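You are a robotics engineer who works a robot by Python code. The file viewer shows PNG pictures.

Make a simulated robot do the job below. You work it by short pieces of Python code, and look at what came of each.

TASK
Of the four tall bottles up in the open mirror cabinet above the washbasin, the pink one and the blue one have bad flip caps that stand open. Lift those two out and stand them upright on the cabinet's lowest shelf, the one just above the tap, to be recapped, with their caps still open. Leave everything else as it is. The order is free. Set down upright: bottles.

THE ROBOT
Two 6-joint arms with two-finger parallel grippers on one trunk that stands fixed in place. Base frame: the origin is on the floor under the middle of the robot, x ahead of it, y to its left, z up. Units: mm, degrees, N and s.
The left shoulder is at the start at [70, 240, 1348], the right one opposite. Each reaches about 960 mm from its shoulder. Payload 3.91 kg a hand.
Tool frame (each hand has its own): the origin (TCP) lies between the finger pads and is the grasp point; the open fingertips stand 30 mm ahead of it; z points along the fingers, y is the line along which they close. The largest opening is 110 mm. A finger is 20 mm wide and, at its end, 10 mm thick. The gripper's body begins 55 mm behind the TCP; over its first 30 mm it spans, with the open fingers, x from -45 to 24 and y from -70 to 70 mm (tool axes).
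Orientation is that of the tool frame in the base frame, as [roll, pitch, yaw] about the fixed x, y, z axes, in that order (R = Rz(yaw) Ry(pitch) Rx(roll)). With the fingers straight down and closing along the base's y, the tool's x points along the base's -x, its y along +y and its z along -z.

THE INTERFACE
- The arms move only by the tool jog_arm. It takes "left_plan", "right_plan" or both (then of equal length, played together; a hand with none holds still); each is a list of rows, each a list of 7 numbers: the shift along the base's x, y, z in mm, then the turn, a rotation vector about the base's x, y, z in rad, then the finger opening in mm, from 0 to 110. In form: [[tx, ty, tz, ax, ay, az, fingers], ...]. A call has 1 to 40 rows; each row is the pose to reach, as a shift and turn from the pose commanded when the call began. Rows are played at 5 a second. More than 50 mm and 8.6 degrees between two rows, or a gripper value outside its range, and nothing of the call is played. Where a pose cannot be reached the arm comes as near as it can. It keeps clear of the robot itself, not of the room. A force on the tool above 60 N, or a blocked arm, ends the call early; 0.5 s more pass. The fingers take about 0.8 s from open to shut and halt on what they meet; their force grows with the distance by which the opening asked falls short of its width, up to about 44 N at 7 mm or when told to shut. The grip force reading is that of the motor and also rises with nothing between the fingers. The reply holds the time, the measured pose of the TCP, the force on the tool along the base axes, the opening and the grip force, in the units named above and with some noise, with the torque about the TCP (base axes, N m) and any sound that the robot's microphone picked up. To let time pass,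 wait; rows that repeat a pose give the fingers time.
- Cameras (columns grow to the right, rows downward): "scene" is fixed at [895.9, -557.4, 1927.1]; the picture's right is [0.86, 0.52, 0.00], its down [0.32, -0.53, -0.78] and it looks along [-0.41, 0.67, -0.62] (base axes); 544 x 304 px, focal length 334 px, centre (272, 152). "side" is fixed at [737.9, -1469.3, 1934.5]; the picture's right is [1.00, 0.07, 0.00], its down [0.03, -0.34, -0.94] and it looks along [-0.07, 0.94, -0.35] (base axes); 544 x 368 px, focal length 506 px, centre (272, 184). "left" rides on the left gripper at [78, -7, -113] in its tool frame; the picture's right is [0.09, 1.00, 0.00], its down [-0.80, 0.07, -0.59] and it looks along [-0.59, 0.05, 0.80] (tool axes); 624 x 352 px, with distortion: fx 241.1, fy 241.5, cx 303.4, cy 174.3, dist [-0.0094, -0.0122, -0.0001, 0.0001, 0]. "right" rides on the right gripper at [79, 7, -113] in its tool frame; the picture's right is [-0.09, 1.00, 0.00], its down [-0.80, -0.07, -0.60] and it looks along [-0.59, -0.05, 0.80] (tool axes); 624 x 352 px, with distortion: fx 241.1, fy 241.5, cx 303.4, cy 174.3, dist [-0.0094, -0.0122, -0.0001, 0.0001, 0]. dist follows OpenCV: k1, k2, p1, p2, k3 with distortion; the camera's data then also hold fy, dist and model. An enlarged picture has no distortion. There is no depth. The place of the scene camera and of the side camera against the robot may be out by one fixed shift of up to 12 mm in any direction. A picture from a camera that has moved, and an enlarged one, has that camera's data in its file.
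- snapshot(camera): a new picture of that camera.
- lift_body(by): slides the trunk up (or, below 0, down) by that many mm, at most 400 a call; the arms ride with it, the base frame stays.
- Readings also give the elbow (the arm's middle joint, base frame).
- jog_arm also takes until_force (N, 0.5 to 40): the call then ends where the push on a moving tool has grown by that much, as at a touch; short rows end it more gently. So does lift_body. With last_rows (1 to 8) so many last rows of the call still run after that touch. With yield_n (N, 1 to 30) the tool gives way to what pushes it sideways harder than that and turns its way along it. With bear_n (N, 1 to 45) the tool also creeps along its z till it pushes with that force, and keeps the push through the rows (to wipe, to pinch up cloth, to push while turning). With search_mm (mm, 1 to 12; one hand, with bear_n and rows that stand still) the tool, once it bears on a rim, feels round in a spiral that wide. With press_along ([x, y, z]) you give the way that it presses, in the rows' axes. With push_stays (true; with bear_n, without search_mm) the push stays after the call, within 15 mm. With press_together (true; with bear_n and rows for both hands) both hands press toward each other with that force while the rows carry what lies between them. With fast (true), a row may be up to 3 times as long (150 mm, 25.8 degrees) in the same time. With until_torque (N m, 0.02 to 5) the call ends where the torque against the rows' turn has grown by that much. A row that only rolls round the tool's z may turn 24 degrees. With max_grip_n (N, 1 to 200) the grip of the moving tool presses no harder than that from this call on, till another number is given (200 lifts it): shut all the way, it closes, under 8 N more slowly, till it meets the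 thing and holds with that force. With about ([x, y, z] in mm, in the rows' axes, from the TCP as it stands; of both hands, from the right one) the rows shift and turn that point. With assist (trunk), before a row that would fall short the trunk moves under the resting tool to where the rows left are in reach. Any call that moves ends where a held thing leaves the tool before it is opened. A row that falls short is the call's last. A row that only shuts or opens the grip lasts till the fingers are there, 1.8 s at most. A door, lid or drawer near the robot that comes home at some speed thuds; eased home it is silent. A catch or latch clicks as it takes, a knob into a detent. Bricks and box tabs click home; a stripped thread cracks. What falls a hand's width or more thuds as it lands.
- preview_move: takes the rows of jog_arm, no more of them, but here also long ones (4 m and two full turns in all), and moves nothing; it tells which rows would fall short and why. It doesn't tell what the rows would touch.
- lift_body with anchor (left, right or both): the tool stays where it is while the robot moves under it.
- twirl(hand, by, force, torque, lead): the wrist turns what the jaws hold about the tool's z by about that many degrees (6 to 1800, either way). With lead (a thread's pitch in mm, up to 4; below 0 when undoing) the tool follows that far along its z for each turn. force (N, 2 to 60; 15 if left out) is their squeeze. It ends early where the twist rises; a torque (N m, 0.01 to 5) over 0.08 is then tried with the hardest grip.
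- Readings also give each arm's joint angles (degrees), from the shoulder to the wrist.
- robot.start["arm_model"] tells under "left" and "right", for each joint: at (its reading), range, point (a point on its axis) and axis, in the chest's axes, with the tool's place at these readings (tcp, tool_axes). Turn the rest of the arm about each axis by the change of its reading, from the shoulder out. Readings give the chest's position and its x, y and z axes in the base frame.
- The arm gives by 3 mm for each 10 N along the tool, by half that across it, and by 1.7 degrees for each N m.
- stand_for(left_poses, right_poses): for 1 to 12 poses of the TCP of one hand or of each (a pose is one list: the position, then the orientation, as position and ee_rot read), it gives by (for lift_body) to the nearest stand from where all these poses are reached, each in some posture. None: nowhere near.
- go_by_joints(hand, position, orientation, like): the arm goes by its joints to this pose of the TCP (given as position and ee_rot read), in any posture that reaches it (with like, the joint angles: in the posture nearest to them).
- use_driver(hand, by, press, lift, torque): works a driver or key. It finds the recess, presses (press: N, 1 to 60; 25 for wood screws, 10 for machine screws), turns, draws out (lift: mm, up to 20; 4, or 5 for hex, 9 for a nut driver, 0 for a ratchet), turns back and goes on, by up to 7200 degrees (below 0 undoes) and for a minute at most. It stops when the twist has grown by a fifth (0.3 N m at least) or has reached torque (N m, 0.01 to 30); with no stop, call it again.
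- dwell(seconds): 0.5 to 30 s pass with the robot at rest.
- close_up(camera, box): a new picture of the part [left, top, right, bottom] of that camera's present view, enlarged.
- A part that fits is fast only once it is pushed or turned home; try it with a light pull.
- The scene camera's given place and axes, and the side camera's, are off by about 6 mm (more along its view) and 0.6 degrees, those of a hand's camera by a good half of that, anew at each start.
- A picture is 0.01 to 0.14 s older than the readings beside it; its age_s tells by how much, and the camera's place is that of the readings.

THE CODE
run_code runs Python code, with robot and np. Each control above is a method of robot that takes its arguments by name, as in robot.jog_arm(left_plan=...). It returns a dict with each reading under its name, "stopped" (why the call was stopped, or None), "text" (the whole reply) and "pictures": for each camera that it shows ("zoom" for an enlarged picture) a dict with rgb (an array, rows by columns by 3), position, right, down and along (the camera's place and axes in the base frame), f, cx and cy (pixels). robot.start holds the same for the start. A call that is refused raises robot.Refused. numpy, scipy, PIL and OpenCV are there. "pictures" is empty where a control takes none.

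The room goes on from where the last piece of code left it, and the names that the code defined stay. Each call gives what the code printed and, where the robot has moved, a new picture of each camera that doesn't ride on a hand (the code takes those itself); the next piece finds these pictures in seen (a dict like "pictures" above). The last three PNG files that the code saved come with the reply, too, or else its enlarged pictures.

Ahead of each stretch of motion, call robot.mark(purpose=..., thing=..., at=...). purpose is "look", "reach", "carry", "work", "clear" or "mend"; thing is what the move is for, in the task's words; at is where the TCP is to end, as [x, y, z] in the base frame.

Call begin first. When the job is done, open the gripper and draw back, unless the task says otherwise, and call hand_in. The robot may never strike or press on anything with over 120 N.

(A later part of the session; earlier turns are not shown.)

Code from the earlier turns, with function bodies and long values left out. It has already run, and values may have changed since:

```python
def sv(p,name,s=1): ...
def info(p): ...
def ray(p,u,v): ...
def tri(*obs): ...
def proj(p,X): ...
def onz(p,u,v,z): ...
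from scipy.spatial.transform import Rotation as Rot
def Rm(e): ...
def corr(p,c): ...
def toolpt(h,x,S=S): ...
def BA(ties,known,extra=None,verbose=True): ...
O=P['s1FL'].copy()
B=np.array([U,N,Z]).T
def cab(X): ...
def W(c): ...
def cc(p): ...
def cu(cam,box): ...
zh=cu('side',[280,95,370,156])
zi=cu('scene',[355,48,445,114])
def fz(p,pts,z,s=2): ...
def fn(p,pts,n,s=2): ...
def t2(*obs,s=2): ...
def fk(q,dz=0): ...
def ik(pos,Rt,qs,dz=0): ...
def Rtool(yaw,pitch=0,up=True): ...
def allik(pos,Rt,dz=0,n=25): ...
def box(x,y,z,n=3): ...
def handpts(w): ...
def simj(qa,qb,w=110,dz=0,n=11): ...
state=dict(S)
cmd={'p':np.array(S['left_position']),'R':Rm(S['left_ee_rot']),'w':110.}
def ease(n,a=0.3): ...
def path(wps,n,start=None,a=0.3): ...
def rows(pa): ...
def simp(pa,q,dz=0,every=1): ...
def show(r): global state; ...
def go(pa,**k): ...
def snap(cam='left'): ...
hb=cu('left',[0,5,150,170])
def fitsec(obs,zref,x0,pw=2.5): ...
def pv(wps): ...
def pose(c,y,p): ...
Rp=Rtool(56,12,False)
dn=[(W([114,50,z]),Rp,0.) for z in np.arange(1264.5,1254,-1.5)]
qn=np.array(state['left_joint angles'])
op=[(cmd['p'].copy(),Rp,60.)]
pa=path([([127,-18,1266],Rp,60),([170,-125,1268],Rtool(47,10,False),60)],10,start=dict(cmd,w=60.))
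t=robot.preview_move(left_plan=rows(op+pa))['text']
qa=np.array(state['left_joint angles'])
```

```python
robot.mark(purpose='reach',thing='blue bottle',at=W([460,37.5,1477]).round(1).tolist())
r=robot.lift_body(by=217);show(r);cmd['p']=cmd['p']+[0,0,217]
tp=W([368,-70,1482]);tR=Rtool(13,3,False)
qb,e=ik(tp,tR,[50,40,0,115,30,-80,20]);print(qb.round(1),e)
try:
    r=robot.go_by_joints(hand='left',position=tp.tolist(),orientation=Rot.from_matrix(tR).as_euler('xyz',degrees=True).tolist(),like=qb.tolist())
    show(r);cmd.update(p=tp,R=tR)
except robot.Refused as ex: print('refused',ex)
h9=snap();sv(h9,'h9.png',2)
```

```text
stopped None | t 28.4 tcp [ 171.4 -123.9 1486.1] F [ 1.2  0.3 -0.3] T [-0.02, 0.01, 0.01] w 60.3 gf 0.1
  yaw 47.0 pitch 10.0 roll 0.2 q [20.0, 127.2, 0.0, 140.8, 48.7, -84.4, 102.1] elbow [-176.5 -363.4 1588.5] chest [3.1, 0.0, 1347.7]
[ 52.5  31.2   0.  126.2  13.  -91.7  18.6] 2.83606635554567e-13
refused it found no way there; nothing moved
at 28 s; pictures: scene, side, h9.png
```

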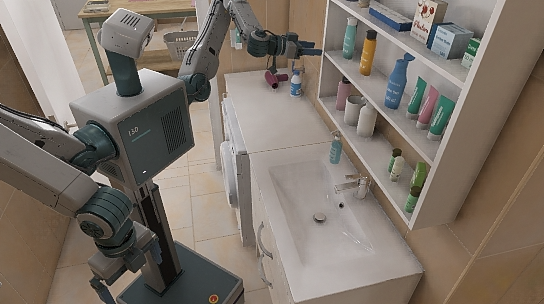

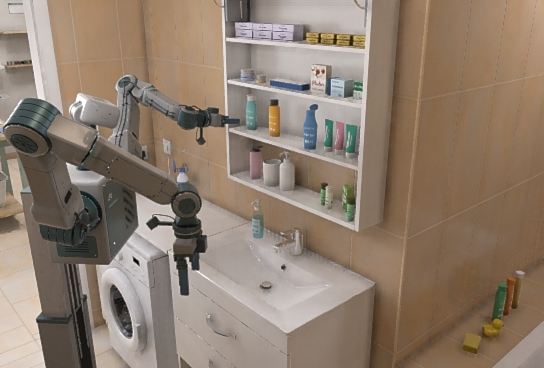

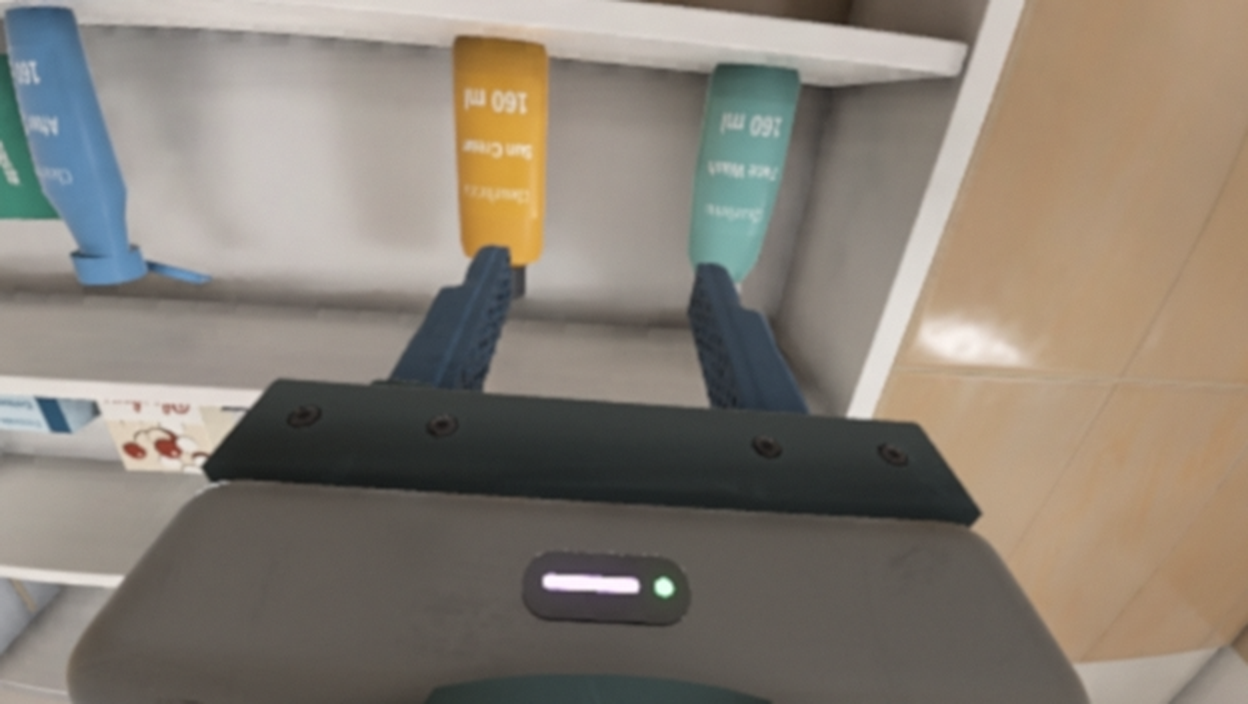

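```python
for c,y,p_ in (([368,-70,1482],13,3),([368,-70,1482],13,-5),([368,-70,1482],13,12),([368,-70,1482],13,18),([154,-55,1480],47,12),([400,-100,1440],20,0),([420,-110,1400],30,0),([460,37.5,1477],-10,10),([425,-60,1272],45,10)):
    qb,e=ik(W(c),Rtool(y,p_,False),[50,40,0,115,30,-80,20])
    print(c,y,p_,qb.round(0),round(e,1),robot.stand_for(left_poses=[pose(c,y,p_)])['text'],end=' | ');pv([(c,y,p_)])
```

```text
[368, -70, 1482] 13 3 [ 53.  31.   0. 126.  13. -92.  19.] 0.0 by: 0.0 | left hand would fall short: row 1 (row 1: joint 2 at its end (1 is at the shoulder); short by 22.0 mm and 3.0 degrees; another posture of the arm reaches the last pose; with assist the robot looks for a place from which the rows are in reach)
[368, -70, 1482] 13 -5 [ 48.  33.   0. 128.  10. -81.  21.] 0.0 by: 0.0 | every row is in reach
[368, -70, 1482] 13 12 [  58.   29.    0.  123.   15. -103.   16.] 0.0 by: 0.0 | left hand would fall short: row 1 (row 1: joint 2 at its end (1 is at the shoulder); short by 43.0 mm and 7.0 degrees; another posture of the arm reaches the last pose; with assist the robot looks for a place from which the rows are in reach)
[368, -70, 1482] 13 18 [  61.   28.    0.  121.   16. -110.   15.] 0.0 by: 0.0 | left hand would fall short: row 1 (row 1: joint 2 at its end (1 is at the shoulder); short by 61.0 mm and 10.0 degrees; another posture of the arm reaches the last pose; with assist the robot looks for a place from which the rows are in reach)
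[154, -55, 1480] 47 12 [  45.   72.    0.  131.   22. -109.   49.] 0.0 by: 0.0 | every row is in reach
solution.py:74: UserWarning: Gimbal lock detected. Setting third angle to zero since it is not possible to uniquely determine all angles.
[400, -100, 1440] 20 0 [ 46.  13.   0. 130. -10. -89.  10.] 0.0 by: 0.0 | left hand would fall short: row 1 (row 1: joint 2 at its end (1 is at the shoulder); short by 141.0 mm and 17.0 degrees; another posture of the arm reaches the last pose; with assist the robot looks for a place from which the rows are in reach)
[420, -110, 1400] 30 0 [ 41.  -2.   0. 128. -32. -80.   4.] 0.0 by: 0.0 | left hand would fall short: row 1 (row 1: joint 2 at its end (1 is at the shoulder); short by 189.0 mm and 14.0 degrees; another posture of the arm reaches the last pose; with assist the robot looks for a place from which the rows are in reach)
[460, 37.5, 1477] -10 10 [ 60.  30.   0.  96.  39. -75.  -1.] 0.0 by: 0.0 | left hand would fall short: row 1 (row 1: joint 2 at its end (1 is at the shoulder); short by 42.0 mm and 7.0 degrees; another posture of the arm reaches the last pose; with assist the robot looks for a place from which the rows are in reach)
[425, -60, 1272] 45 10 [ 32.  -3.   0. 116. -48. -76.  22.] 0.0 by: 0.0 | left hand would fall short: row 1 (row 1: joint 2 at its end (1 is at the shoulder); short by 250.0 mm and 1.0 degrees; another posture of the arm reaches the last pose; with assist the robot looks for a place from which the rows are in reach)
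at 28 s; pictures: scene, side
```

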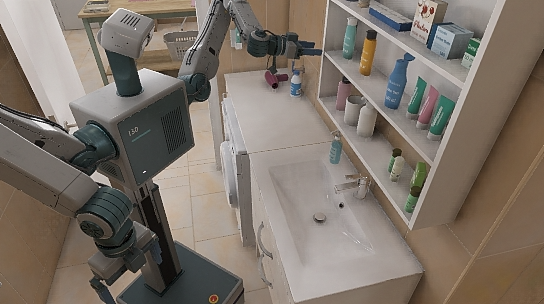

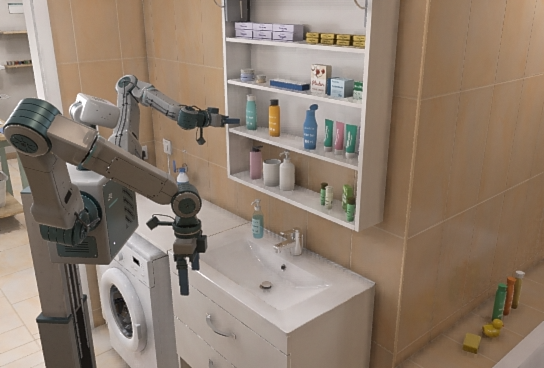

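```python
qa=np.array(state['left_joint angles'])
for cb,yb,pb in (([375,-120,1482],10,-3),([385,-140,1475],8,-5),([390,-100,1482],10,-3)):
    qb,eb=ik(W(cb),Rtool(yb,pb,False),[50,40,0,115,30,-80,20]);qh,eh=ik(W(cb),Rtool(yb,pb,False),[0,135,0,120,0,-40,140])
    print(' to',cb,qb.round(0),round(eb,1),'high:',qh.round(0),round(eh,1));simj(qa,qb,60,n=7)
    print(Rot.from_matrix(Rtool(yb,pb,False)).as_euler('xyz',degrees=True))
print(Rot.from_matrix(tR).as_euler('xyz',degrees=True))
```

```text
to [375, -120, 1482] [ 50.  27.   0. 134.  10. -91.  18.] 0.0 high: [ -5. 147.   0. 134.   3. -55. 145.] 11.7
0.0 tcp [ 170.  -128.  1486.4] dir [-0.03  0.98 -0.17] {'fing': -95, 'body': -176, 'cam': -243, 'wrist': -219} elb [-174.4 -364.1 1587.1]
0.2 tcp [ 180.2 -108.6 1474.5] dir [ 0.1   0.98 -0.18] {'fing': -74, 'body': -151, 'cam': -223, 'wrist': -197} elb [-198.2 -306.8 1486. ]
0.3 tcp [ 200.9  -93.9 1464.2] dir [ 0.22  0.96 -0.15] {'fing': -55, 'body': -128, 'cam': -204, 'wrist': -177} elb [-183.1 -256.5 1381. ]
0.5 tcp [ 232.   -85.5 1457.7] dir [ 0.33  0.94 -0.11] {'fing': -43, 'body': -112, 'cam': -189, 'wrist': -164} elb [-130.2 -217.3 1284.1]
0.7 tcp [ 272.9  -85.4 1457.2] dir [ 0.42  0.91 -0.06] {'fing': -41, 'body': -104, 'cam': -181, 'wrist': -159} elb [ -45.6 -194.  1205.3]
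0.8 tcp [ 321.6  -96.1 1464.8] dir [ 0.5   0.87 -0.  ] {'fing': -50, 'body': -108, 'cam': -183, 'wrist': -164} elb [  61.4 -190.8 1152.1]
1.0 tcp [ 375. -120. 1482.] dir [0.58 0.82 0.05] {'fing': -72, 'body': -123, 'cam': -195, 'wrist': -179} elb [ 178.7 -211.1 1128. ]
[ 0. 87. 10.]
 to [385, -140, 1475] [ 48.  23.   0. 136.   8. -89.  16.] 0.0 high: [ -6. 147.   0. 136.  -3. -58. 148.] 17.9
0.0 tcp [ 170.  -128.  1486.4] dir [-0.03  0.98 -0.17] {'fing': -95, 'body': -176, 'cam': -243, 'wrist': -219} elb [-174.4 -364.1 1587.1]
0.2 tcp [ 183.7 -109.9 1469.7] dir [ 0.11  0.98 -0.18] {'fing': -74, 'body': -151, 'cam': -224, 'wrist': -197} elb [-197.6 -304.1 1482.6]
0.3 tcp [ 208.3  -97.7 1456.4] dir [ 0.25  0.96 -0.16] {'fing': -58, 'body': -129, 'cam': -207, 'wrist': -179} elb [-180.2 -252.9 1373.5]
0.5 tcp [ 242.9  -92.9 1448.5] dir [ 0.36  0.93 -0.11] {'fing': -50, 'body': -116, 'cam': -194, 'wrist': -169} elb [-123.8 -215.2 1272.6]
0.7 tcp [ 285.8  -97.2 1448.2] dir [ 0.46  0.89 -0.04] {'fing': -52, 'body': -113, 'cam': -189, 'wrist': -168} elb [ -35.  -195.8 1190.8]
0.8 tcp [ 334.3 -112.3 1456.7] dir [0.54 0.84 0.02] {'fing': -65, 'body': -121, 'cam': -194, 'wrist': -177} elb [  76.  -198.8 1135.8]
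1.0 tcp [ 385. -140. 1475.] dir [0.6  0.79 0.09] {'fing': -91, 'body': -140, 'cam': -210, 'wrist': -195} elb [ 195.9 -226.9 1111.5]
[-0. 85.  8.]
 to [390, -100, 1482] [ 50.  25.   0. 130.   9. -87.  16.] 0.0 high: [ -7. 147.   0. 130.  -0. -53. 147.] 16.9
0.0 tcp [ 170.  -128.  1486.4] dir [-0.03  0.98 -0.17] {'fing': -95, 'body': -176, 'cam': -243, 'wrist': -219} elb [-174.4 -364.1 1587.1]
0.2 tcp [ 180.8 -104.8 1476.5] dir [ 0.1   0.98 -0.18] {'fing': -70, 'body': -147, 'cam': -219, 'wrist': -193} elb [-198.2 -305.8 1484.3]
0.3 tcp [ 201.6  -85.9 1467.1] dir [ 0.23  0.96 -0.15] {'fing': -47, 'body': -120, 'cam': -196, 'wrist': -169} elb [-181.8 -254.9 1377.5]
0.5 tcp [ 233.6  -73.3 1460.4] dir [ 0.33  0.94 -0.1 ] {'fing': -31, 'body': -99, 'cam': -176, 'wrist': -151} elb [-126.8 -215.8 1279.3]
0.7 tcp [ 276.9  -69.3 1458.9] dir [ 0.42  0.91 -0.05] {'fing': -25, 'body': -88, 'cam': -165, 'wrist': -142} elb [ -39.3 -193.5 1200.2]
0.8 tcp [ 330.1  -77.1 1465.3] dir [0.5  0.87 0.  ] {'fing': -31, 'body': -89, 'cam': -164, 'wrist': -145} elb [  70.4 -192.3 1147.7]
1.0 tcp [ 390. -100. 1482.] dir [0.58 0.82 0.05] {'fing': -52, 'body': -103, 'cam': -175, 'wrist': -159} elb [ 189.7 -215.5 1125.4]
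[ 0. 87. 10.]
[-180.   87. -167.]
at 28 s; pictures: none, as the robot has not moved
```

```python
def gj(c,y,p_):
    tp=W(c);tR=Rtool(y,p_,False)
    qb,e=ik(tp,tR,[50,40,0,115,30,-80,20]);print(c,qb.round(1),round(e,1))
    try:
        r=robot.go_by_joints(hand='left',position=tp.tolist(),orientation=Rot.from_matrix(tR).as_euler('xyz',degrees=True).tolist(),like=qb.tolist())
        show(r);cmd.update(p=tp,R=tR);return True
    except robot.Refused as ex: print('refused',ex);return False
ok=gj([375,-120,1482],10,-3) or gj([385,-140,1475],8,-5)
h9=snap();sv(h9,'h9.png',2)
```

```text
[375, -120, 1482] [ 50.   27.1   0.  133.7  10.  -90.6  18. ] 0.0
refused it found no way there; nothing moved
[385, -140, 1475] [ 48.2  23.5   0.  136.2   8.2 -89.3  16.3] 0.0
refused it found no way there; nothing moved
at 28 s; pictures: scene, side, h9.png
```

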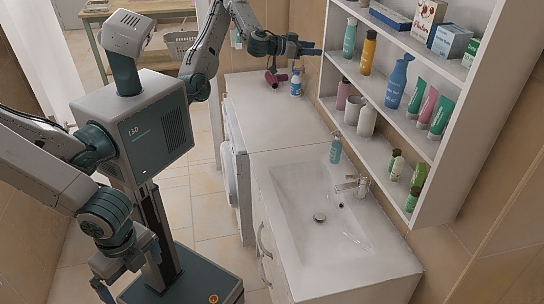

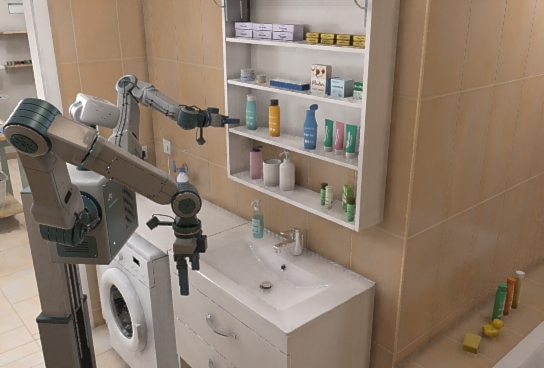

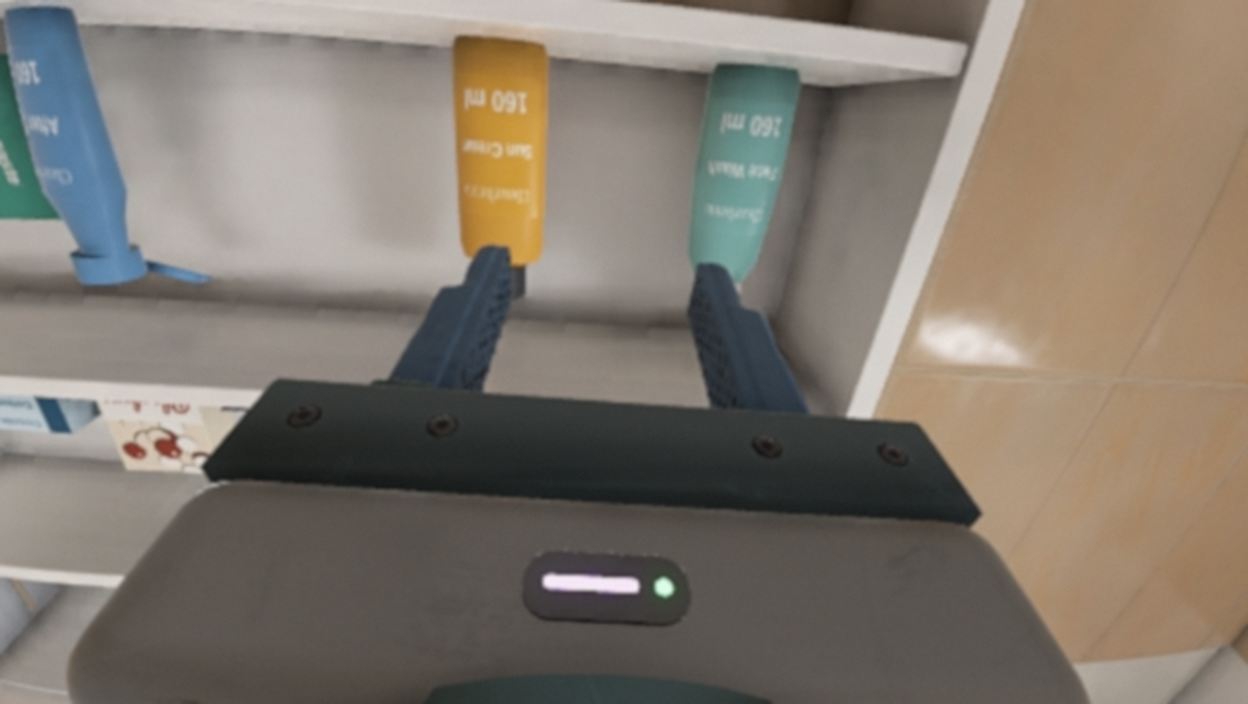

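```python
for cb,yb,pb in (([370,-85,1480],8,-14),([370,-85,1482],8,-22)):
    qb,eb=ik(W(cb),Rtool(yb,pb,False),[50,40,0,115,30,-80,20]);qh,eh=ik(W(cb),Rtool(yb,pb,False),[0,135,0,120,0,-40,140])
    print(' to',cb,qb.round(0),round(eb,1),'high:',qh.round(0),round(eh,1));simj(qa,qb,60,n=5)
qb,eb=ik(W([365,-70,1482]),Rtool(0,3,False),[50,40,0,115,30,-80,20]);print(qb.round(0))
off=cmd['p']-fk(qa)[0];print(off)
for n in (16,24):
  for dzz in (0,-2,-4):
    pa=[]
    for t in ease(n):
        p,Rr,_=fk(qa+(qb-qa)*t);u_,_,v_=np.linalg.svd(Rr)
        pa.append((p+off+[0,0,dzz*np.sin(np.pi*t)],u_@v_,60.))
    pa.append((W([460,37.5,1477]),Rtool(-10,10,False),60.))
    print(n,dzz,robot.preview_move(left_plan=rows(pa))['text'])
```

```text
to [370, -85, 1480] [ 41.  37.   0. 130.  10. -67.  27.] 0.0 high: [-12. 143.   0. 130. -10. -66. 149.] 0.0
0.0 tcp [ 170.  -128.  1486.4] dir [-0.03  0.98 -0.17] {'fing': -95, 'body': -176, 'cam': -243, 'wrist': -219} elb [-174.4 -364.1 1587.1]
0.2 tcp [ 203.6  -96.6 1469.4] dir [ 0.22  0.96 -0.16] {'fing': -57, 'body': -130, 'cam': -207, 'wrist': -179} elb [-195.5 -286.1 1449.1]
0.5 tcp [ 249.4  -77.3 1461.8] dir [ 0.42  0.9  -0.06] {'fing': -33, 'body': -96, 'cam': -173, 'wrist': -150} elb [-150.4 -228.5 1308. ]
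0.8 tcp [ 305.6  -72.3 1464.7] dir [0.54 0.84 0.09] {'fing': -25, 'body': -79, 'cam': -149, 'wrist': -134} elb [ -47.  -201.3 1189.6]
1.0 tcp [ 370.  -85. 1480.] dir [0.59 0.77 0.24] {'fing': -36, 'body': -81, 'cam': -140, 'wrist': -134} elb [  94.8 -212.4 1113.3]
 to [370, -85, 1482] [ 37.  36.   0. 130.   4. -56.  30.] 0.0 high: [-16. 143.   0. 129. -16. -77. 152.] 0.0
0.0 tcp [ 170.  -128.  1486.4] dir [-0.03  0.98 -0.17] {'fing': -95, 'body': -176, 'cam': -243, 'wrist': -219} elb [-174.4 -364.1 1587.1]
0.2 tcp [ 212.8  -95.3 1469.6] dir [ 0.26  0.95 -0.14] {'fing': -55, 'body': -126, 'cam': -203, 'wrist': -176} elb [-194.3 -284.7 1449.3]
0.5 tcp [ 261.7  -77.1 1464.5] dir [ 0.47  0.88 -0.  ] {'fing': -32, 'body': -92, 'cam': -167, 'wrist': -147} elb [-151.1 -229.3 1306. ]
0.8 tcp [ 314.2  -73.1 1468.8] dir [0.57 0.8  0.19] {'fing': -24, 'body': -73, 'cam': -138, 'wrist': -127} elb [ -52.1 -207.  1182.2]
1.0 tcp [ 370.  -85. 1482.] dir [0.56 0.74 0.37] {'fing': -36, 'body': -76, 'cam': -126, 'wrist': -126} elb [  84.3 -224.1 1097.9]
[ 49.  44.   0. 125.  34. -79.  24.]
[ 2.08358272  2.12121985 -1.40252551]
16 0 every row is in reach
16 -2 every row is in reach
16 -4 every row is in reach
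24 0 every row is in reach
24 -2 every row is in reach
24 -4 every row is in reach
at 28 s; pictures: scene, side
```

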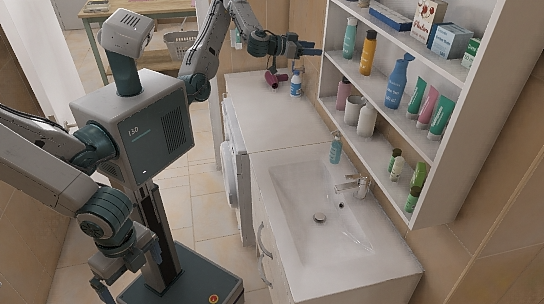

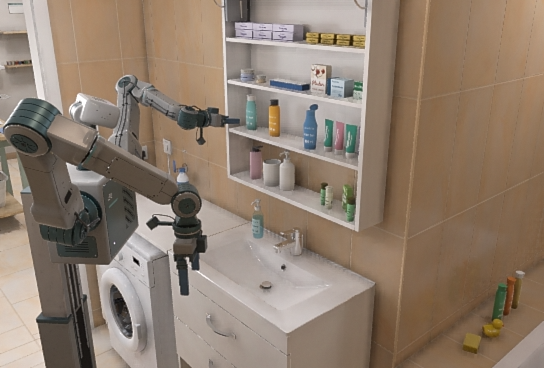

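```python
qb,eb=ik(W([368,-62,1482])-off,Rtool(0,4,False),[50,40,0,115,30,-80,20]);print(qb.round(0));simj(qa,qb,60,n=7)
pa=[]
for t in ease(20):
    p,Rr,_=fk(qa+(qb-qa)*t);u_,_,v_=np.linalg.svd(Rr)
    pa.append((p+off+[0,0,-2*np.sin(np.pi*t)],u_@v_,60.))
pa[-1]=(W([368,-62,1482]),Rtool(0,4,False),60.)
later=[(W(c),Rtool(y,p_,False),60.) for c,y,p_ in (([400,-4,1479],-10,8),([460,37.5,1478],-10,8),([458,34,1492],-10,8),([430,-62,1490],8,8),([430,-68,1400],25,8),([428,-62,1278],42,8),([430,50,1273],45,8),([430,50,1256],45,8),([425,-120,1275],45,8))]
simp(later,qb)
t=robot.preview_move(left_plan=rows(pa+later))['text'];print(t)
if t.startswith('every'):
    robot.mark(purpose='reach',thing='blue bottle',at=W([460,37.5,1478]).round(1).tolist())
    r=go(pa)
    h9=snap();sv(h9,'h9.png',2)
```

```text
[ 50.  43.   0. 123.  34. -81.  22.]
0.0 tcp [ 170.  -128.  1486.4] dir [-0.03  0.98 -0.17] {'fing': -95, 'body': -176, 'cam': -243, 'wrist': -219} elb [-174.4 -364.1 1587.1]
0.2 tcp [ 176.1 -104.7 1479.2] dir [ 0.08  0.97 -0.22] {'fing': -70, 'body': -147, 'cam': -222, 'wrist': -191} elb [-198.7 -317.4 1502.2]
0.3 tcp [ 192.   -83.7 1471.5] dir [ 0.21  0.95 -0.23] {'fing': -45, 'body': -116, 'cam': -198, 'wrist': -163} elb [-193.7 -273.2 1414.2]
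0.5 tcp [ 219.1  -66.7 1465.5] dir [ 0.34  0.91 -0.22] {'fing': -24, 'body': -88, 'cam': -175, 'wrist': -138} elb [-159.7 -234.  1331. ]
0.7 tcp [ 258.1  -56.  1463.7] dir [ 0.47  0.86 -0.19] {'fing': -9, 'body': -66, 'cam': -155, 'wrist': -118} elb [ -99.6 -203.1 1259.6]
0.8 tcp [ 308.4  -54.3 1468.8] dir [ 0.6   0.79 -0.14] {'fing': -5, 'body': -53, 'cam': -140, 'wrist': -107} elb [ -18.4 -183.7 1205.6]
1.0 tcp [ 368.   -65.  1483.4] dir [ 0.71  0.7  -0.07] {'fing': -15, 'body': -53, 'cam': -134, 'wrist': -108} elb [  77.  -179.1 1172.4]
0 tcp [ 400.   -4. 1479.] [ 54.  41.   0. 108.  47. -74.   8.] e0.0 {'fing': 47, 'body': 24, 'cam': -59, 'wrist': -28} elb [  97. -174. 1183.]
1 tcp [ 460.    37.5 1478. ] [ 59.  31.   0.  96.  40. -73.  -1.] e0.0 {'fing': 88, 'body': 66, 'cam': -18, 'wrist': 13} elb [ 179. -180. 1185.]
2 tcp [ 458.   34. 1492.] [ 61.  30.   0.  96.  40. -75.  -1.] e0.0 {'fing': 85, 'body': 62, 'cam': -21, 'wrist': 10} elb [ 184. -177. 1194.]
3 tcp [ 430.  -62. 1490.] [ 58.  20.   0. 118.  11. -94.  10.] e0.0 {'fing': -13, 'body': -60, 'cam': -146, 'wrist': -115} elb [ 244. -211. 1163.]
4 tcp [ 430.  -68. 1400.] [ 46.   8.   0. 122. -18. -89.   9.] e0.0 {'fing': -25, 'body': -92, 'cam': -171, 'wrist': -144} elb [ 281. -295. 1079.]
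5 tcp [ 428.  -62. 1278.] [ 31.  -2.   0. 117. -45. -74.  21.] e0.0 {'fing': -29, 'body': -109, 'cam': -176, 'wrist': -154} elb [ 276. -398. 1008.]
6 tcp [ 430.   50. 1273.] [ 39.  10.   0. 100. -40. -70.  31.] e0.0 {'fing': 81, 'body': -1, 'cam': -64, 'wrist': -44} elb [ 244. -312. 1044.]
7 tcp [ 430.   50. 1256.] [ 37.  10.   0. 100. -40. -69.  33.] e0.0 {'fing': 81, 'body': -1, 'cam': -64, 'wrist': -44} elb [ 238. -319. 1036.]
8 tcp [ 425. -120. 1275.] [ 27. -14.   0. 123. -56. -71.  16.] e0.0 {'fing': -89, 'body': -171, 'cam': -234, 'wrist': -214} elb [ 314. -478. 1003.]
every row is in reach
stopped None | t 32.7 tcp [ 369.2  -63.4 1482.6] F [ 0.4  0.4 -0.1] T [0.0, 0.0, -0.02] w 60.3 gf 0.0
  yaw -0.0 pitch 4.3 roll -0.1 q [50.6, 43.3, 0.0, 123.6, 34.3, -81.2, 22.7] elbow [  77.8 -178.5 1171. ] chest [4.3, 0.0, 1347.2]
at 33 s; pictures: scene, side, h9.png
```

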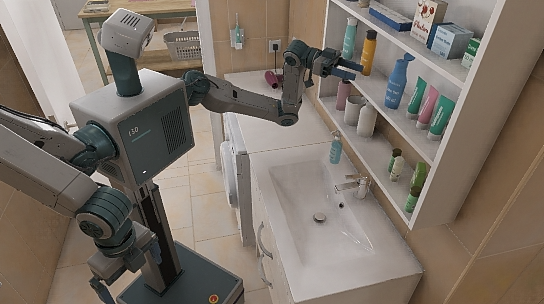

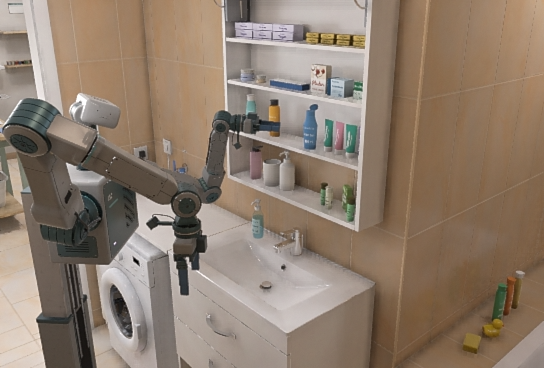

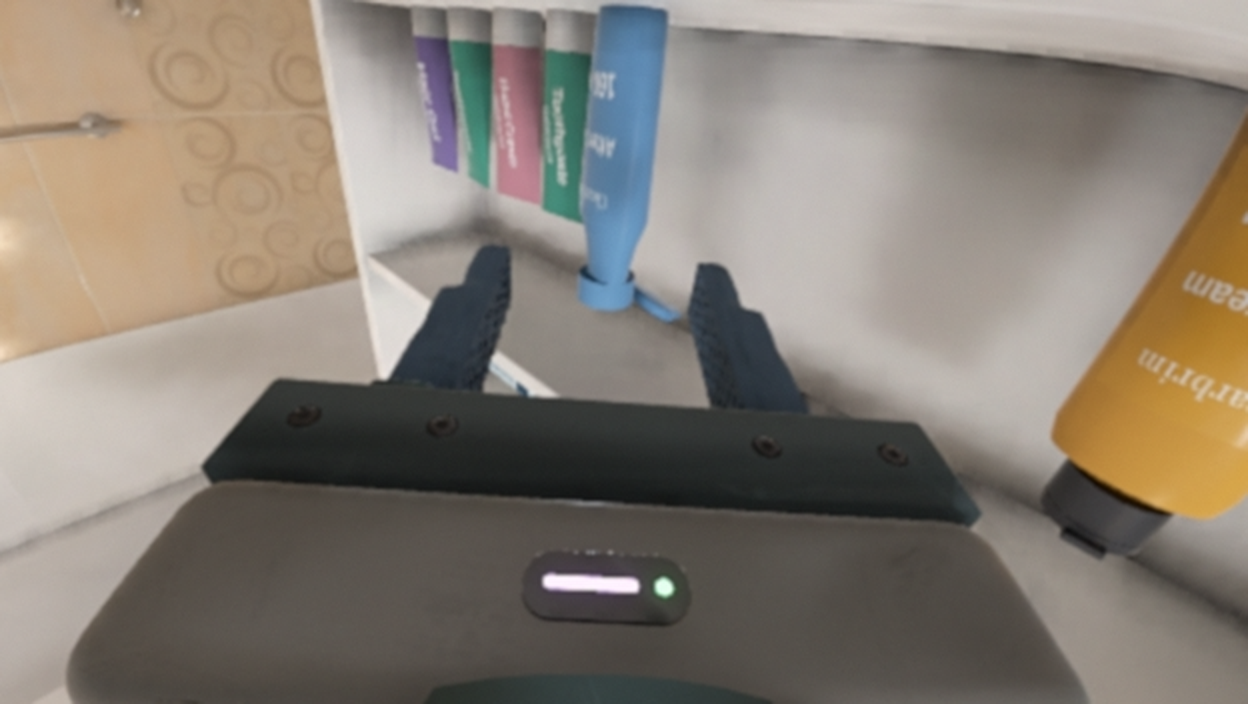

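```python
hd=cu('left',[230,0,400,175]);sv(hd,'hd.png',2)
print('blue',fitsec([(hb,574,448,-1),(hb,385,440,1),(zh,285,355,-1),(zh,455,362,1),(zi,445,268,-1),(zi,609,305,1),(h9,648,220,-1),(h9,581,213,1)],0,np.array([467,43,26,17,26])))
print('centre line',fn(h9,[(614.5,216),(633,20),(606,295)],43))
```

```text
blue (array([467.7,  42.6,  26.4,  16.5,  28.5]), array([-1. ,  0.4, -0.4, -0.2,  0.3,  0.2,  1. , -0.4,  0. , -0. ,  0. , -0. ,  0. ]))
centre line [[ 468.1   43.  1492.3]
 [ 468.8   43.  1401.8]
 [ 468.6   43.  1540.7]]
at 33 s; pictures: hd.png
```

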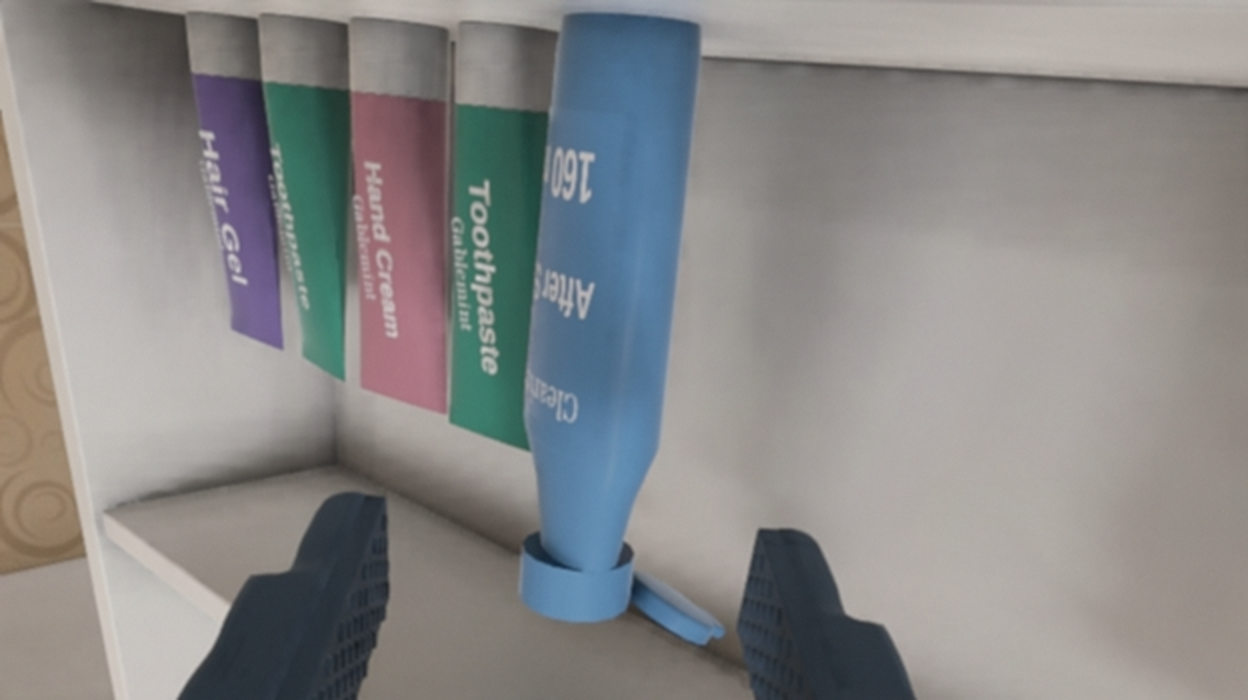

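```python
Rb=Rtool(-10,9,False)
pa=path([([408,0,1478],Rtool(-9,8.5,False),58),([461.3,38.3,1477],Rb,56)],12)
simp(pa,np.array(state['left_joint angles']),every=2)
t=robot.preview_move(left_plan=rows(pa))['text'];print(t)
if t.startswith('every'):
    robot.mark(purpose='reach',thing='blue bottle',at=W([461.3,38.3,1477]).round(1).tolist())
    r=go(pa)
    h10=snap();sv(h10,'h10.png',2)
    zo=cu('side',[240,90,370,178]);sv(zo,'zo.png',2)
    zp=cu('scene',[325,35,445,115]);sv(zp,'zp.png',2)
```

```text
0 tcp [ 368.9  -59.8 1481.8] [ 50.  44.   0. 122.  35. -80.  22.] e0.0 {'fing': -10, 'body': -47, 'cam': -129, 'wrist': -102} elb [  75. -179. 1172.]
2 tcp [ 377.2  -42.5 1480.5] [ 51.  43.   0. 119.  38. -78.  19.] e0.0 {'fing': 8, 'body': -26, 'cam': -109, 'wrist': -81} elb [  79. -178. 1174.]
4 tcp [ 395.   -15.2 1478.7] [ 53.  41.   0. 112.  42. -76.  12.] e0.0 {'fing': 35, 'body': 8, 'cam': -76, 'wrist': -46} elb [  97. -176. 1178.]
6 tcp [ 416.6    8.4 1477.7] [ 56.  37.   0. 105.  44. -75.   6.] e0.0 {'fing': 58, 'body': 36, 'cam': -49, 'wrist': -17} elb [ 126. -175. 1181.]
8 tcp [ 442.5   27.8 1477.1] [ 58.  33.   0. 100.  41. -75.   1.] e0.0 {'fing': 77, 'body': 56, 'cam': -29, 'wrist': 4} elb [ 160. -177. 1184.]
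10 tcp [ 459.1   37.2 1477. ] [ 60.  30.   0.  96.  40. -74.  -1.] e0.0 {'fing': 86, 'body': 66, 'cam': -19, 'wrist': 14} elb [ 180. -180. 1187.]
11 tcp [ 461.3   38.3 1477. ] [ 60.  30.   0.  96.  39. -74.  -1.] e0.0 {'fing': 87, 'body': 67, 'cam': -18, 'wrist': 15} elb [ 182. -180. 1187.]
every row is in reach
stopped None | t 35.4 tcp [ 461.8   38.3 1476.6] F [ 0.3 -0.3  0.5] T [0.01, 0.0, 0.03] w 57.4 gf 0.1
  yaw -10.1 pitch 8.7 roll -0.0 q [59.7, 30.5, 0.0, 97.0, 39.7, -74.0, -0.7] elbow [ 182.2 -181.8 1187.4] chest [4.8, -0.1, 1347.2]
at 35 s; pictures: scene, side, h10.png, zo.png, zp.png
```

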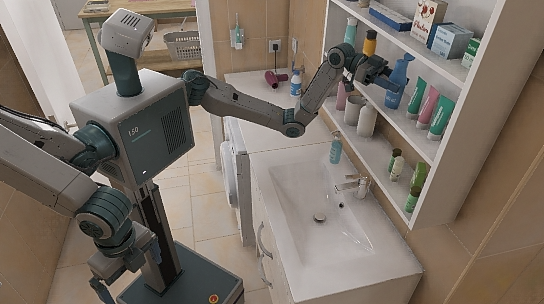

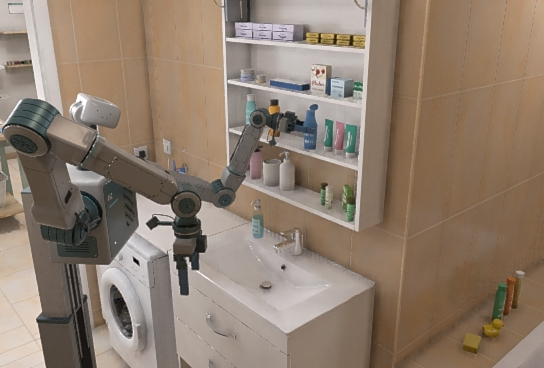

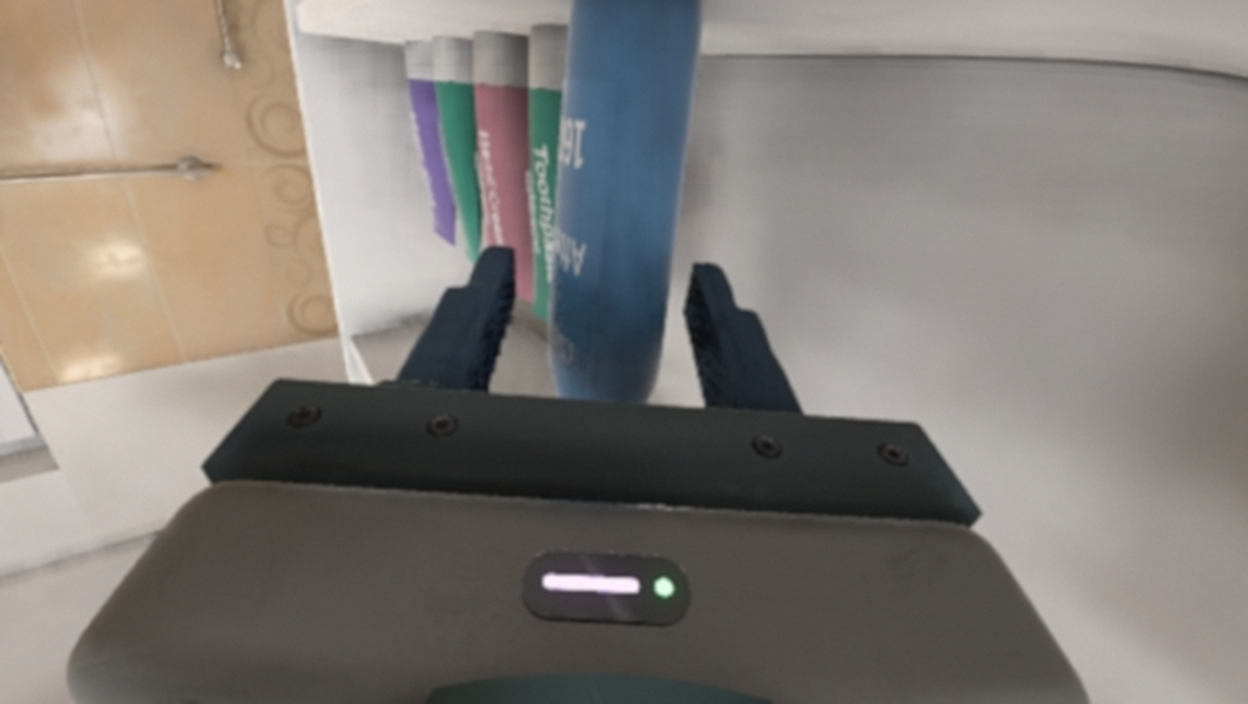

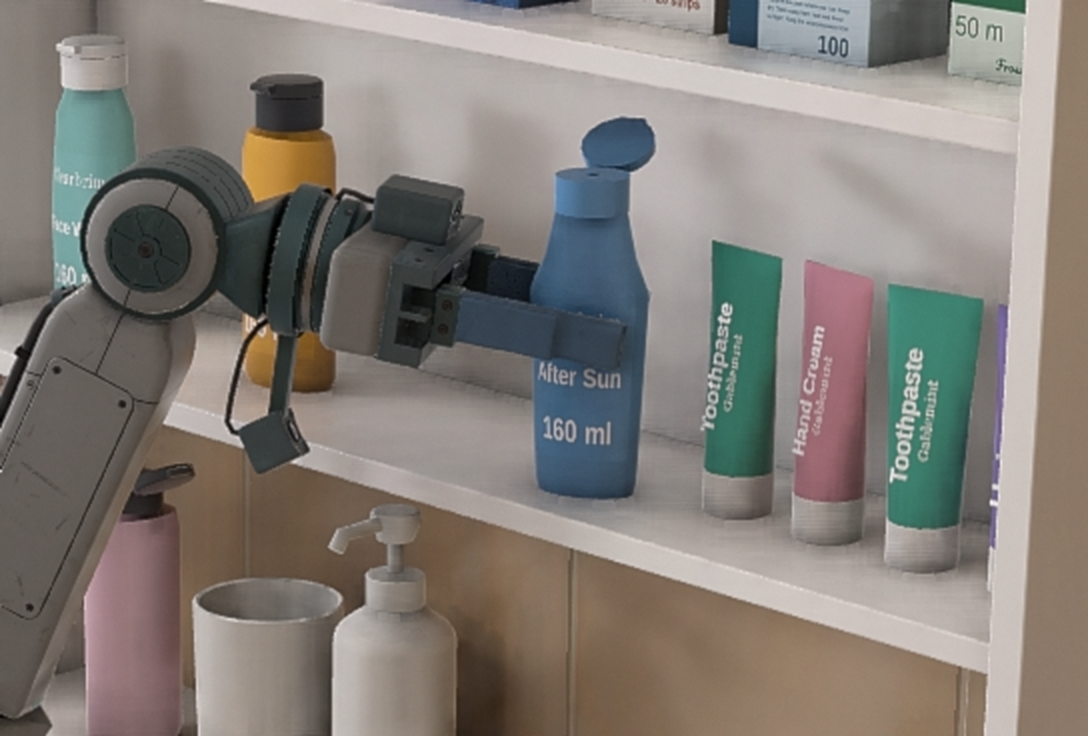

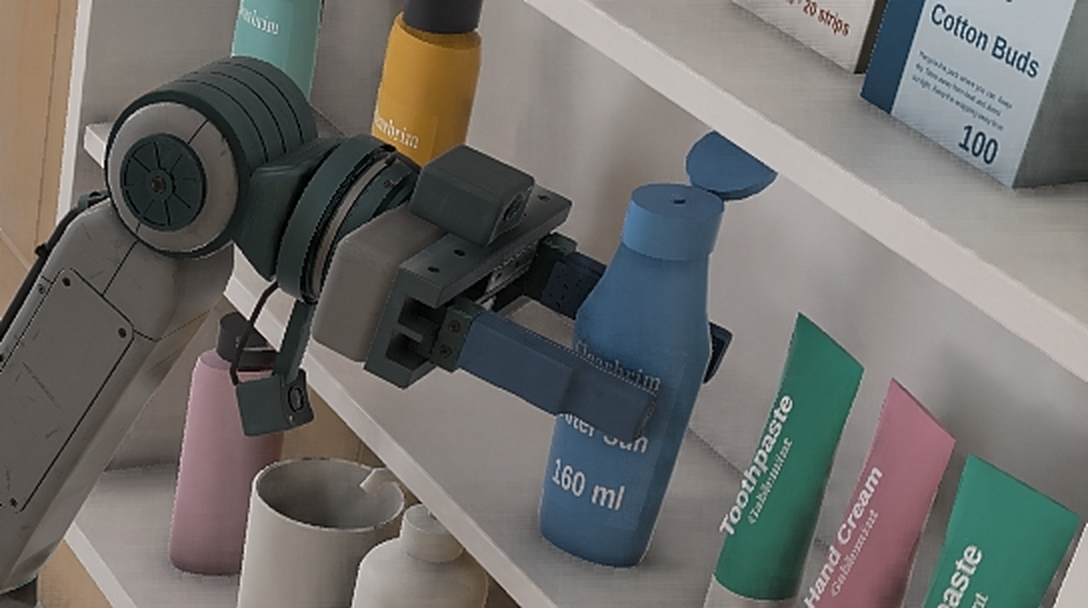

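```python
r=go([(cmd['p'].copy(),cmd['R'],0.)],max_grip_n=16)
h11=snap();sv(h11,'h11.png',2)
zo=cu('side',[240,90,370,178]);sv(zo,'zo.png',2)
pa=path([([460,36,1490],Rb,0),([442,-15,1492],Rtool(-4,9,False),0),([424,-68,1484],Rtool(10,9,False),0),([422,-78,1390],Rtool(26,9,False),0),([423,-68,1284],Rtool(38,9,False),0),([425,-45,1275],Rtool(40,9,False),0)],24,a=0.25)
simp(pa,np.array(state['left_joint angles']))
# lid and bottle points in the tool frame
bp=np.array([Rb.T@(W(c)-cmd['p']) for c in ([445.7,92,1563],[468,82,1552],[436,65,1552],[492,54,1491],[460,58,1396],[488,52,1396])])
for i,(p,r_,w) in enumerate(pa):
    c=((p+bp@r_.T-O)@B);print(i,'lid n %.0f z %.0f'%(c[:3,1].max(),c[0,2]),'body n %.0f foot z %.0f'%(c[3:,1].max(),c[5,2]),end=' | ')
print(robot.preview_move(left_plan=rows(pa))['text'])
```

```text
stopped None | t 37.9 tcp [ 463.3   38.8 1476.6] F [ 0.4  0.2 -0.4] T [-0.01, 0.01, 0.01] w 34.9 gf 13.5
  yaw -10.1 pitch 9.2 roll -0.2 q [60.0, 30.4, 0.0, 96.8, 39.7, -74.6, -0.7] elbow [ 179.  -179.2 1188.5] chest [5.5, 0.0, 1346.6]
0 tcp [ 461.2   38.2 1479. ] [ 60.  30.   0.  96.  39. -74.  -1.] e0.0 {'fing': 64, 'body': 67, 'cam': -18, 'wrist': 15} elb [ 183. -180. 1189.]
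1 tcp [ 460.8   37.6 1485.2] [ 61.  30.   0.  96.  39. -75.  -1.] e0.0 {'fing': 64, 'body': 66, 'cam': -18, 'wrist': 14} elb [ 186. -178. 1193.]
2 tcp [ 459.8   35.6 1490.1] [ 62.  30.   0.  96.  39. -76.  -1.] e0.0 {'fing': 62, 'body': 64, 'cam': -21, 'wrist': 12} elb [ 188. -178. 1196.]
3 tcp [ 457.1   28.8 1490.9] [ 61.  30.   0.  98.  37. -77.   1.] e0.0 {'fing': 55, 'body': 55, 'cam': -30, 'wrist': 3} elb [ 188. -179. 1194.]
4 tcp [ 451.9   14.1 1491.6] [ 61.  29.   0. 101.  35. -79.   3.] e0.0 {'fing': 41, 'body': 38, 'cam': -47, 'wrist': -15} elb [ 189. -181. 1189.]
5 tcp [ 444.9   -6.6 1492. ] [ 60.  29.   0. 106.  32. -82.   6.] e0.0 {'fing': 21, 'body': 15, 'cam': -71, 'wrist': -39} elb [ 190. -184. 1183.]
6 tcp [ 438.1  -26.3 1491.7] [ 59.  27.   0. 110.  27. -86.   9.] e0.0 {'fing': 2, 'body': -10, 'cam': -97, 'wrist': -64} elb [ 199. -189. 1177.]
7 tcp [ 430.8  -47.4 1489.6] [ 59.  25.   0. 115.  20. -91.  11.] e0.0 {'fing': -18, 'body': -38, 'cam': -125, 'wrist': -92} elb [ 215. -197. 1170.]
8 tcp [ 425.2  -63.8 1486.2] [ 58.  21.   0. 118.  12. -95.  11.] e0.0 {'fing': -33, 'body': -61, 'cam': -148, 'wrist': -116} elb [ 236. -208. 1163.]
9 tcp [ 423.6  -69.8 1480.6] [ 58.  18.   0. 120.   5. -97.  10.] e0.0 {'fing': -38, 'body': -73, 'cam': -159, 'wrist': -127} elb [ 254. -220. 1156.]
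10 tcp [ 423.  -73. 1466.] [ 56.  16.   0. 121.  -1. -97.   9.] e0.0 {'fing': -41, 'body': -81, 'cam': -167, 'wrist': -135} elb [ 265. -234. 1141.]
11 tcp [ 422.5  -75.5 1444.5] [ 52.  13.   0. 123.  -6. -96.   8.] e0.0 {'fing': -43, 'body': -89, 'cam': -173, 'wrist': -142} elb [ 271. -252. 1120.]
12 tcp [ 422.2  -77.2 1420.1] [ 49.  10.   0. 124. -12. -94.   8.] e0.0 {'fing': -45, 'body': -95, 'cam': -178, 'wrist': -148} elb [ 275. -273. 1097.]
13 tcp [ 422.   -77.9 1396.8] [ 46.   8.   0. 124. -18. -91.   8.] e0.0 {'fing': -45, 'body': -101, 'cam': -182, 'wrist': -153} elb [ 278. -296. 1077.]
14 tcp [ 422.   -77.9 1376.2] [ 43.   6.   0. 124. -22. -89.   9.] e0.0 {'fing': -45, 'body': -105, 'cam': -184, 'wrist': -156} elb [ 279. -315. 1061.]
15 tcp [ 422.1  -77.2 1353.7] [ 39.   4.   0. 124. -26. -86.  10.] e0.0 {'fing': -44, 'body': -107, 'cam': -185, 'wrist': -157} elb [ 276. -334. 1044.]
16 tcp [ 422.2  -75.8 1331. ] [ 36.   3.   0. 124. -30. -83.  12.] e0.0 {'fing': -43, 'body': -109, 'cam': -185, 'wrist': -158} elb [ 271. -352. 1030.]
17 tcp [ 422.4  -73.7 1310.1] [ 34.   2.   0. 123. -33. -80.  14.] e0.0 {'fing': -41, 'body': -110, 'cam': -185, 'wrist': -158} elb [ 267. -368. 1018.]
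18 tcp [ 422.7  -71.  1294.2] [ 32.   1.   0. 121. -36. -78.  16.] e0.0 {'fing': -39, 'body': -110, 'cam': -183, 'wrist': -157} elb [ 265. -380. 1011.]
19 tcp [ 423.   -68.3 1284.7] [ 31.   0.   0. 120. -38. -77.  18.] e0.0 {'fing': -36, 'body': -109, 'cam': -181, 'wrist': -156} elb [ 265. -387. 1007.]
20 tcp [ 423.6  -61.7 1279.6] [ 31.   1.   0. 119. -39. -76.  19.] e0.0 {'fing': -30, 'body': -104, 'cam': -175, 'wrist': -150} elb [ 262. -385. 1007.]
21 tcp [ 424.3  -52.6 1276.8] [ 31.   1.   0. 118. -39. -75.  20.] e0.0 {'fing': -21, 'body': -96, 'cam': -166, 'wrist': -142} elb [ 259. -379. 1008.]
22 tcp [ 424.8  -46.8 1275.4] [ 32.   2.   0. 117. -39. -75.  21.] e0.0 {'fing': -15, 'body': -91, 'cam': -161, 'wrist': -136} elb [ 257. -375. 1010.]
23 tcp [ 425.  -45. 1275.] [ 32.   2.   0. 116. -39. -75.  21.] e0.0 {'fing': -13, 'body': -89, 'cam': -159, 'wrist': -134} elb [ 257. -374. 1010.]
0 lid n 92 z 1565 body n 58 foot z 1398 | 1 lid n 91 z 1571 body n 57 foot z 1404 | 2 lid n 89 z 1576 body n 55 foot z 1409 | 3 lid n 82 z 1577 body n 48 foot z 1410 | 4 lid n 67 z 1578 body n 34 foot z 1411 | 5 lid n 45 z 1578 body n 13 foot z 1411 | 6 lid n 25 z 1578 body n -6 foot z 1411 | 7 lid n 1 z 1576 body n -25 foot z 1409 | 8 lid n -17 z 1572 body n -40 foot z 1405 | 9 lid n -26 z 1567 body n -44 foot z 1400 | 10 lid n -31 z 1552 body n -46 foot z 1385 | 11 lid n -34 z 1531 body n -47 foot z 1364 | 12 lid n -36 z 1506 body n -48 foot z 1339 | 13 lid n -38 z 1483 body n -48 foot z 1316 | 14 lid n -39 z 1462 body n -47 foot z 1295 | 15 lid n -39 z 1440 body n -45 foot z 1273 | 16 lid n -39 z 1417 body n -44 foot z 1250 | 17 lid n -38 z 1396 body n -41 foot z 1229 | 18 lid n -36 z 1380 body n -38 foot z 1213 | 19 lid n -34 z 1371 body n -35 foot z 1204 | 20 lid n -28 z 1366 body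 n -28 foot z 1199 | 21 lid n -19 z 1363 body n -19 foot z 1196 | 22 lid n -14 z 1361 body n -13 foot z 1194 | 23 lid n -12 z 1361 body n -11 foot z 1194 | every row is in reach
at 38 s; pictures: scene, side, h11.png, zo.png
```

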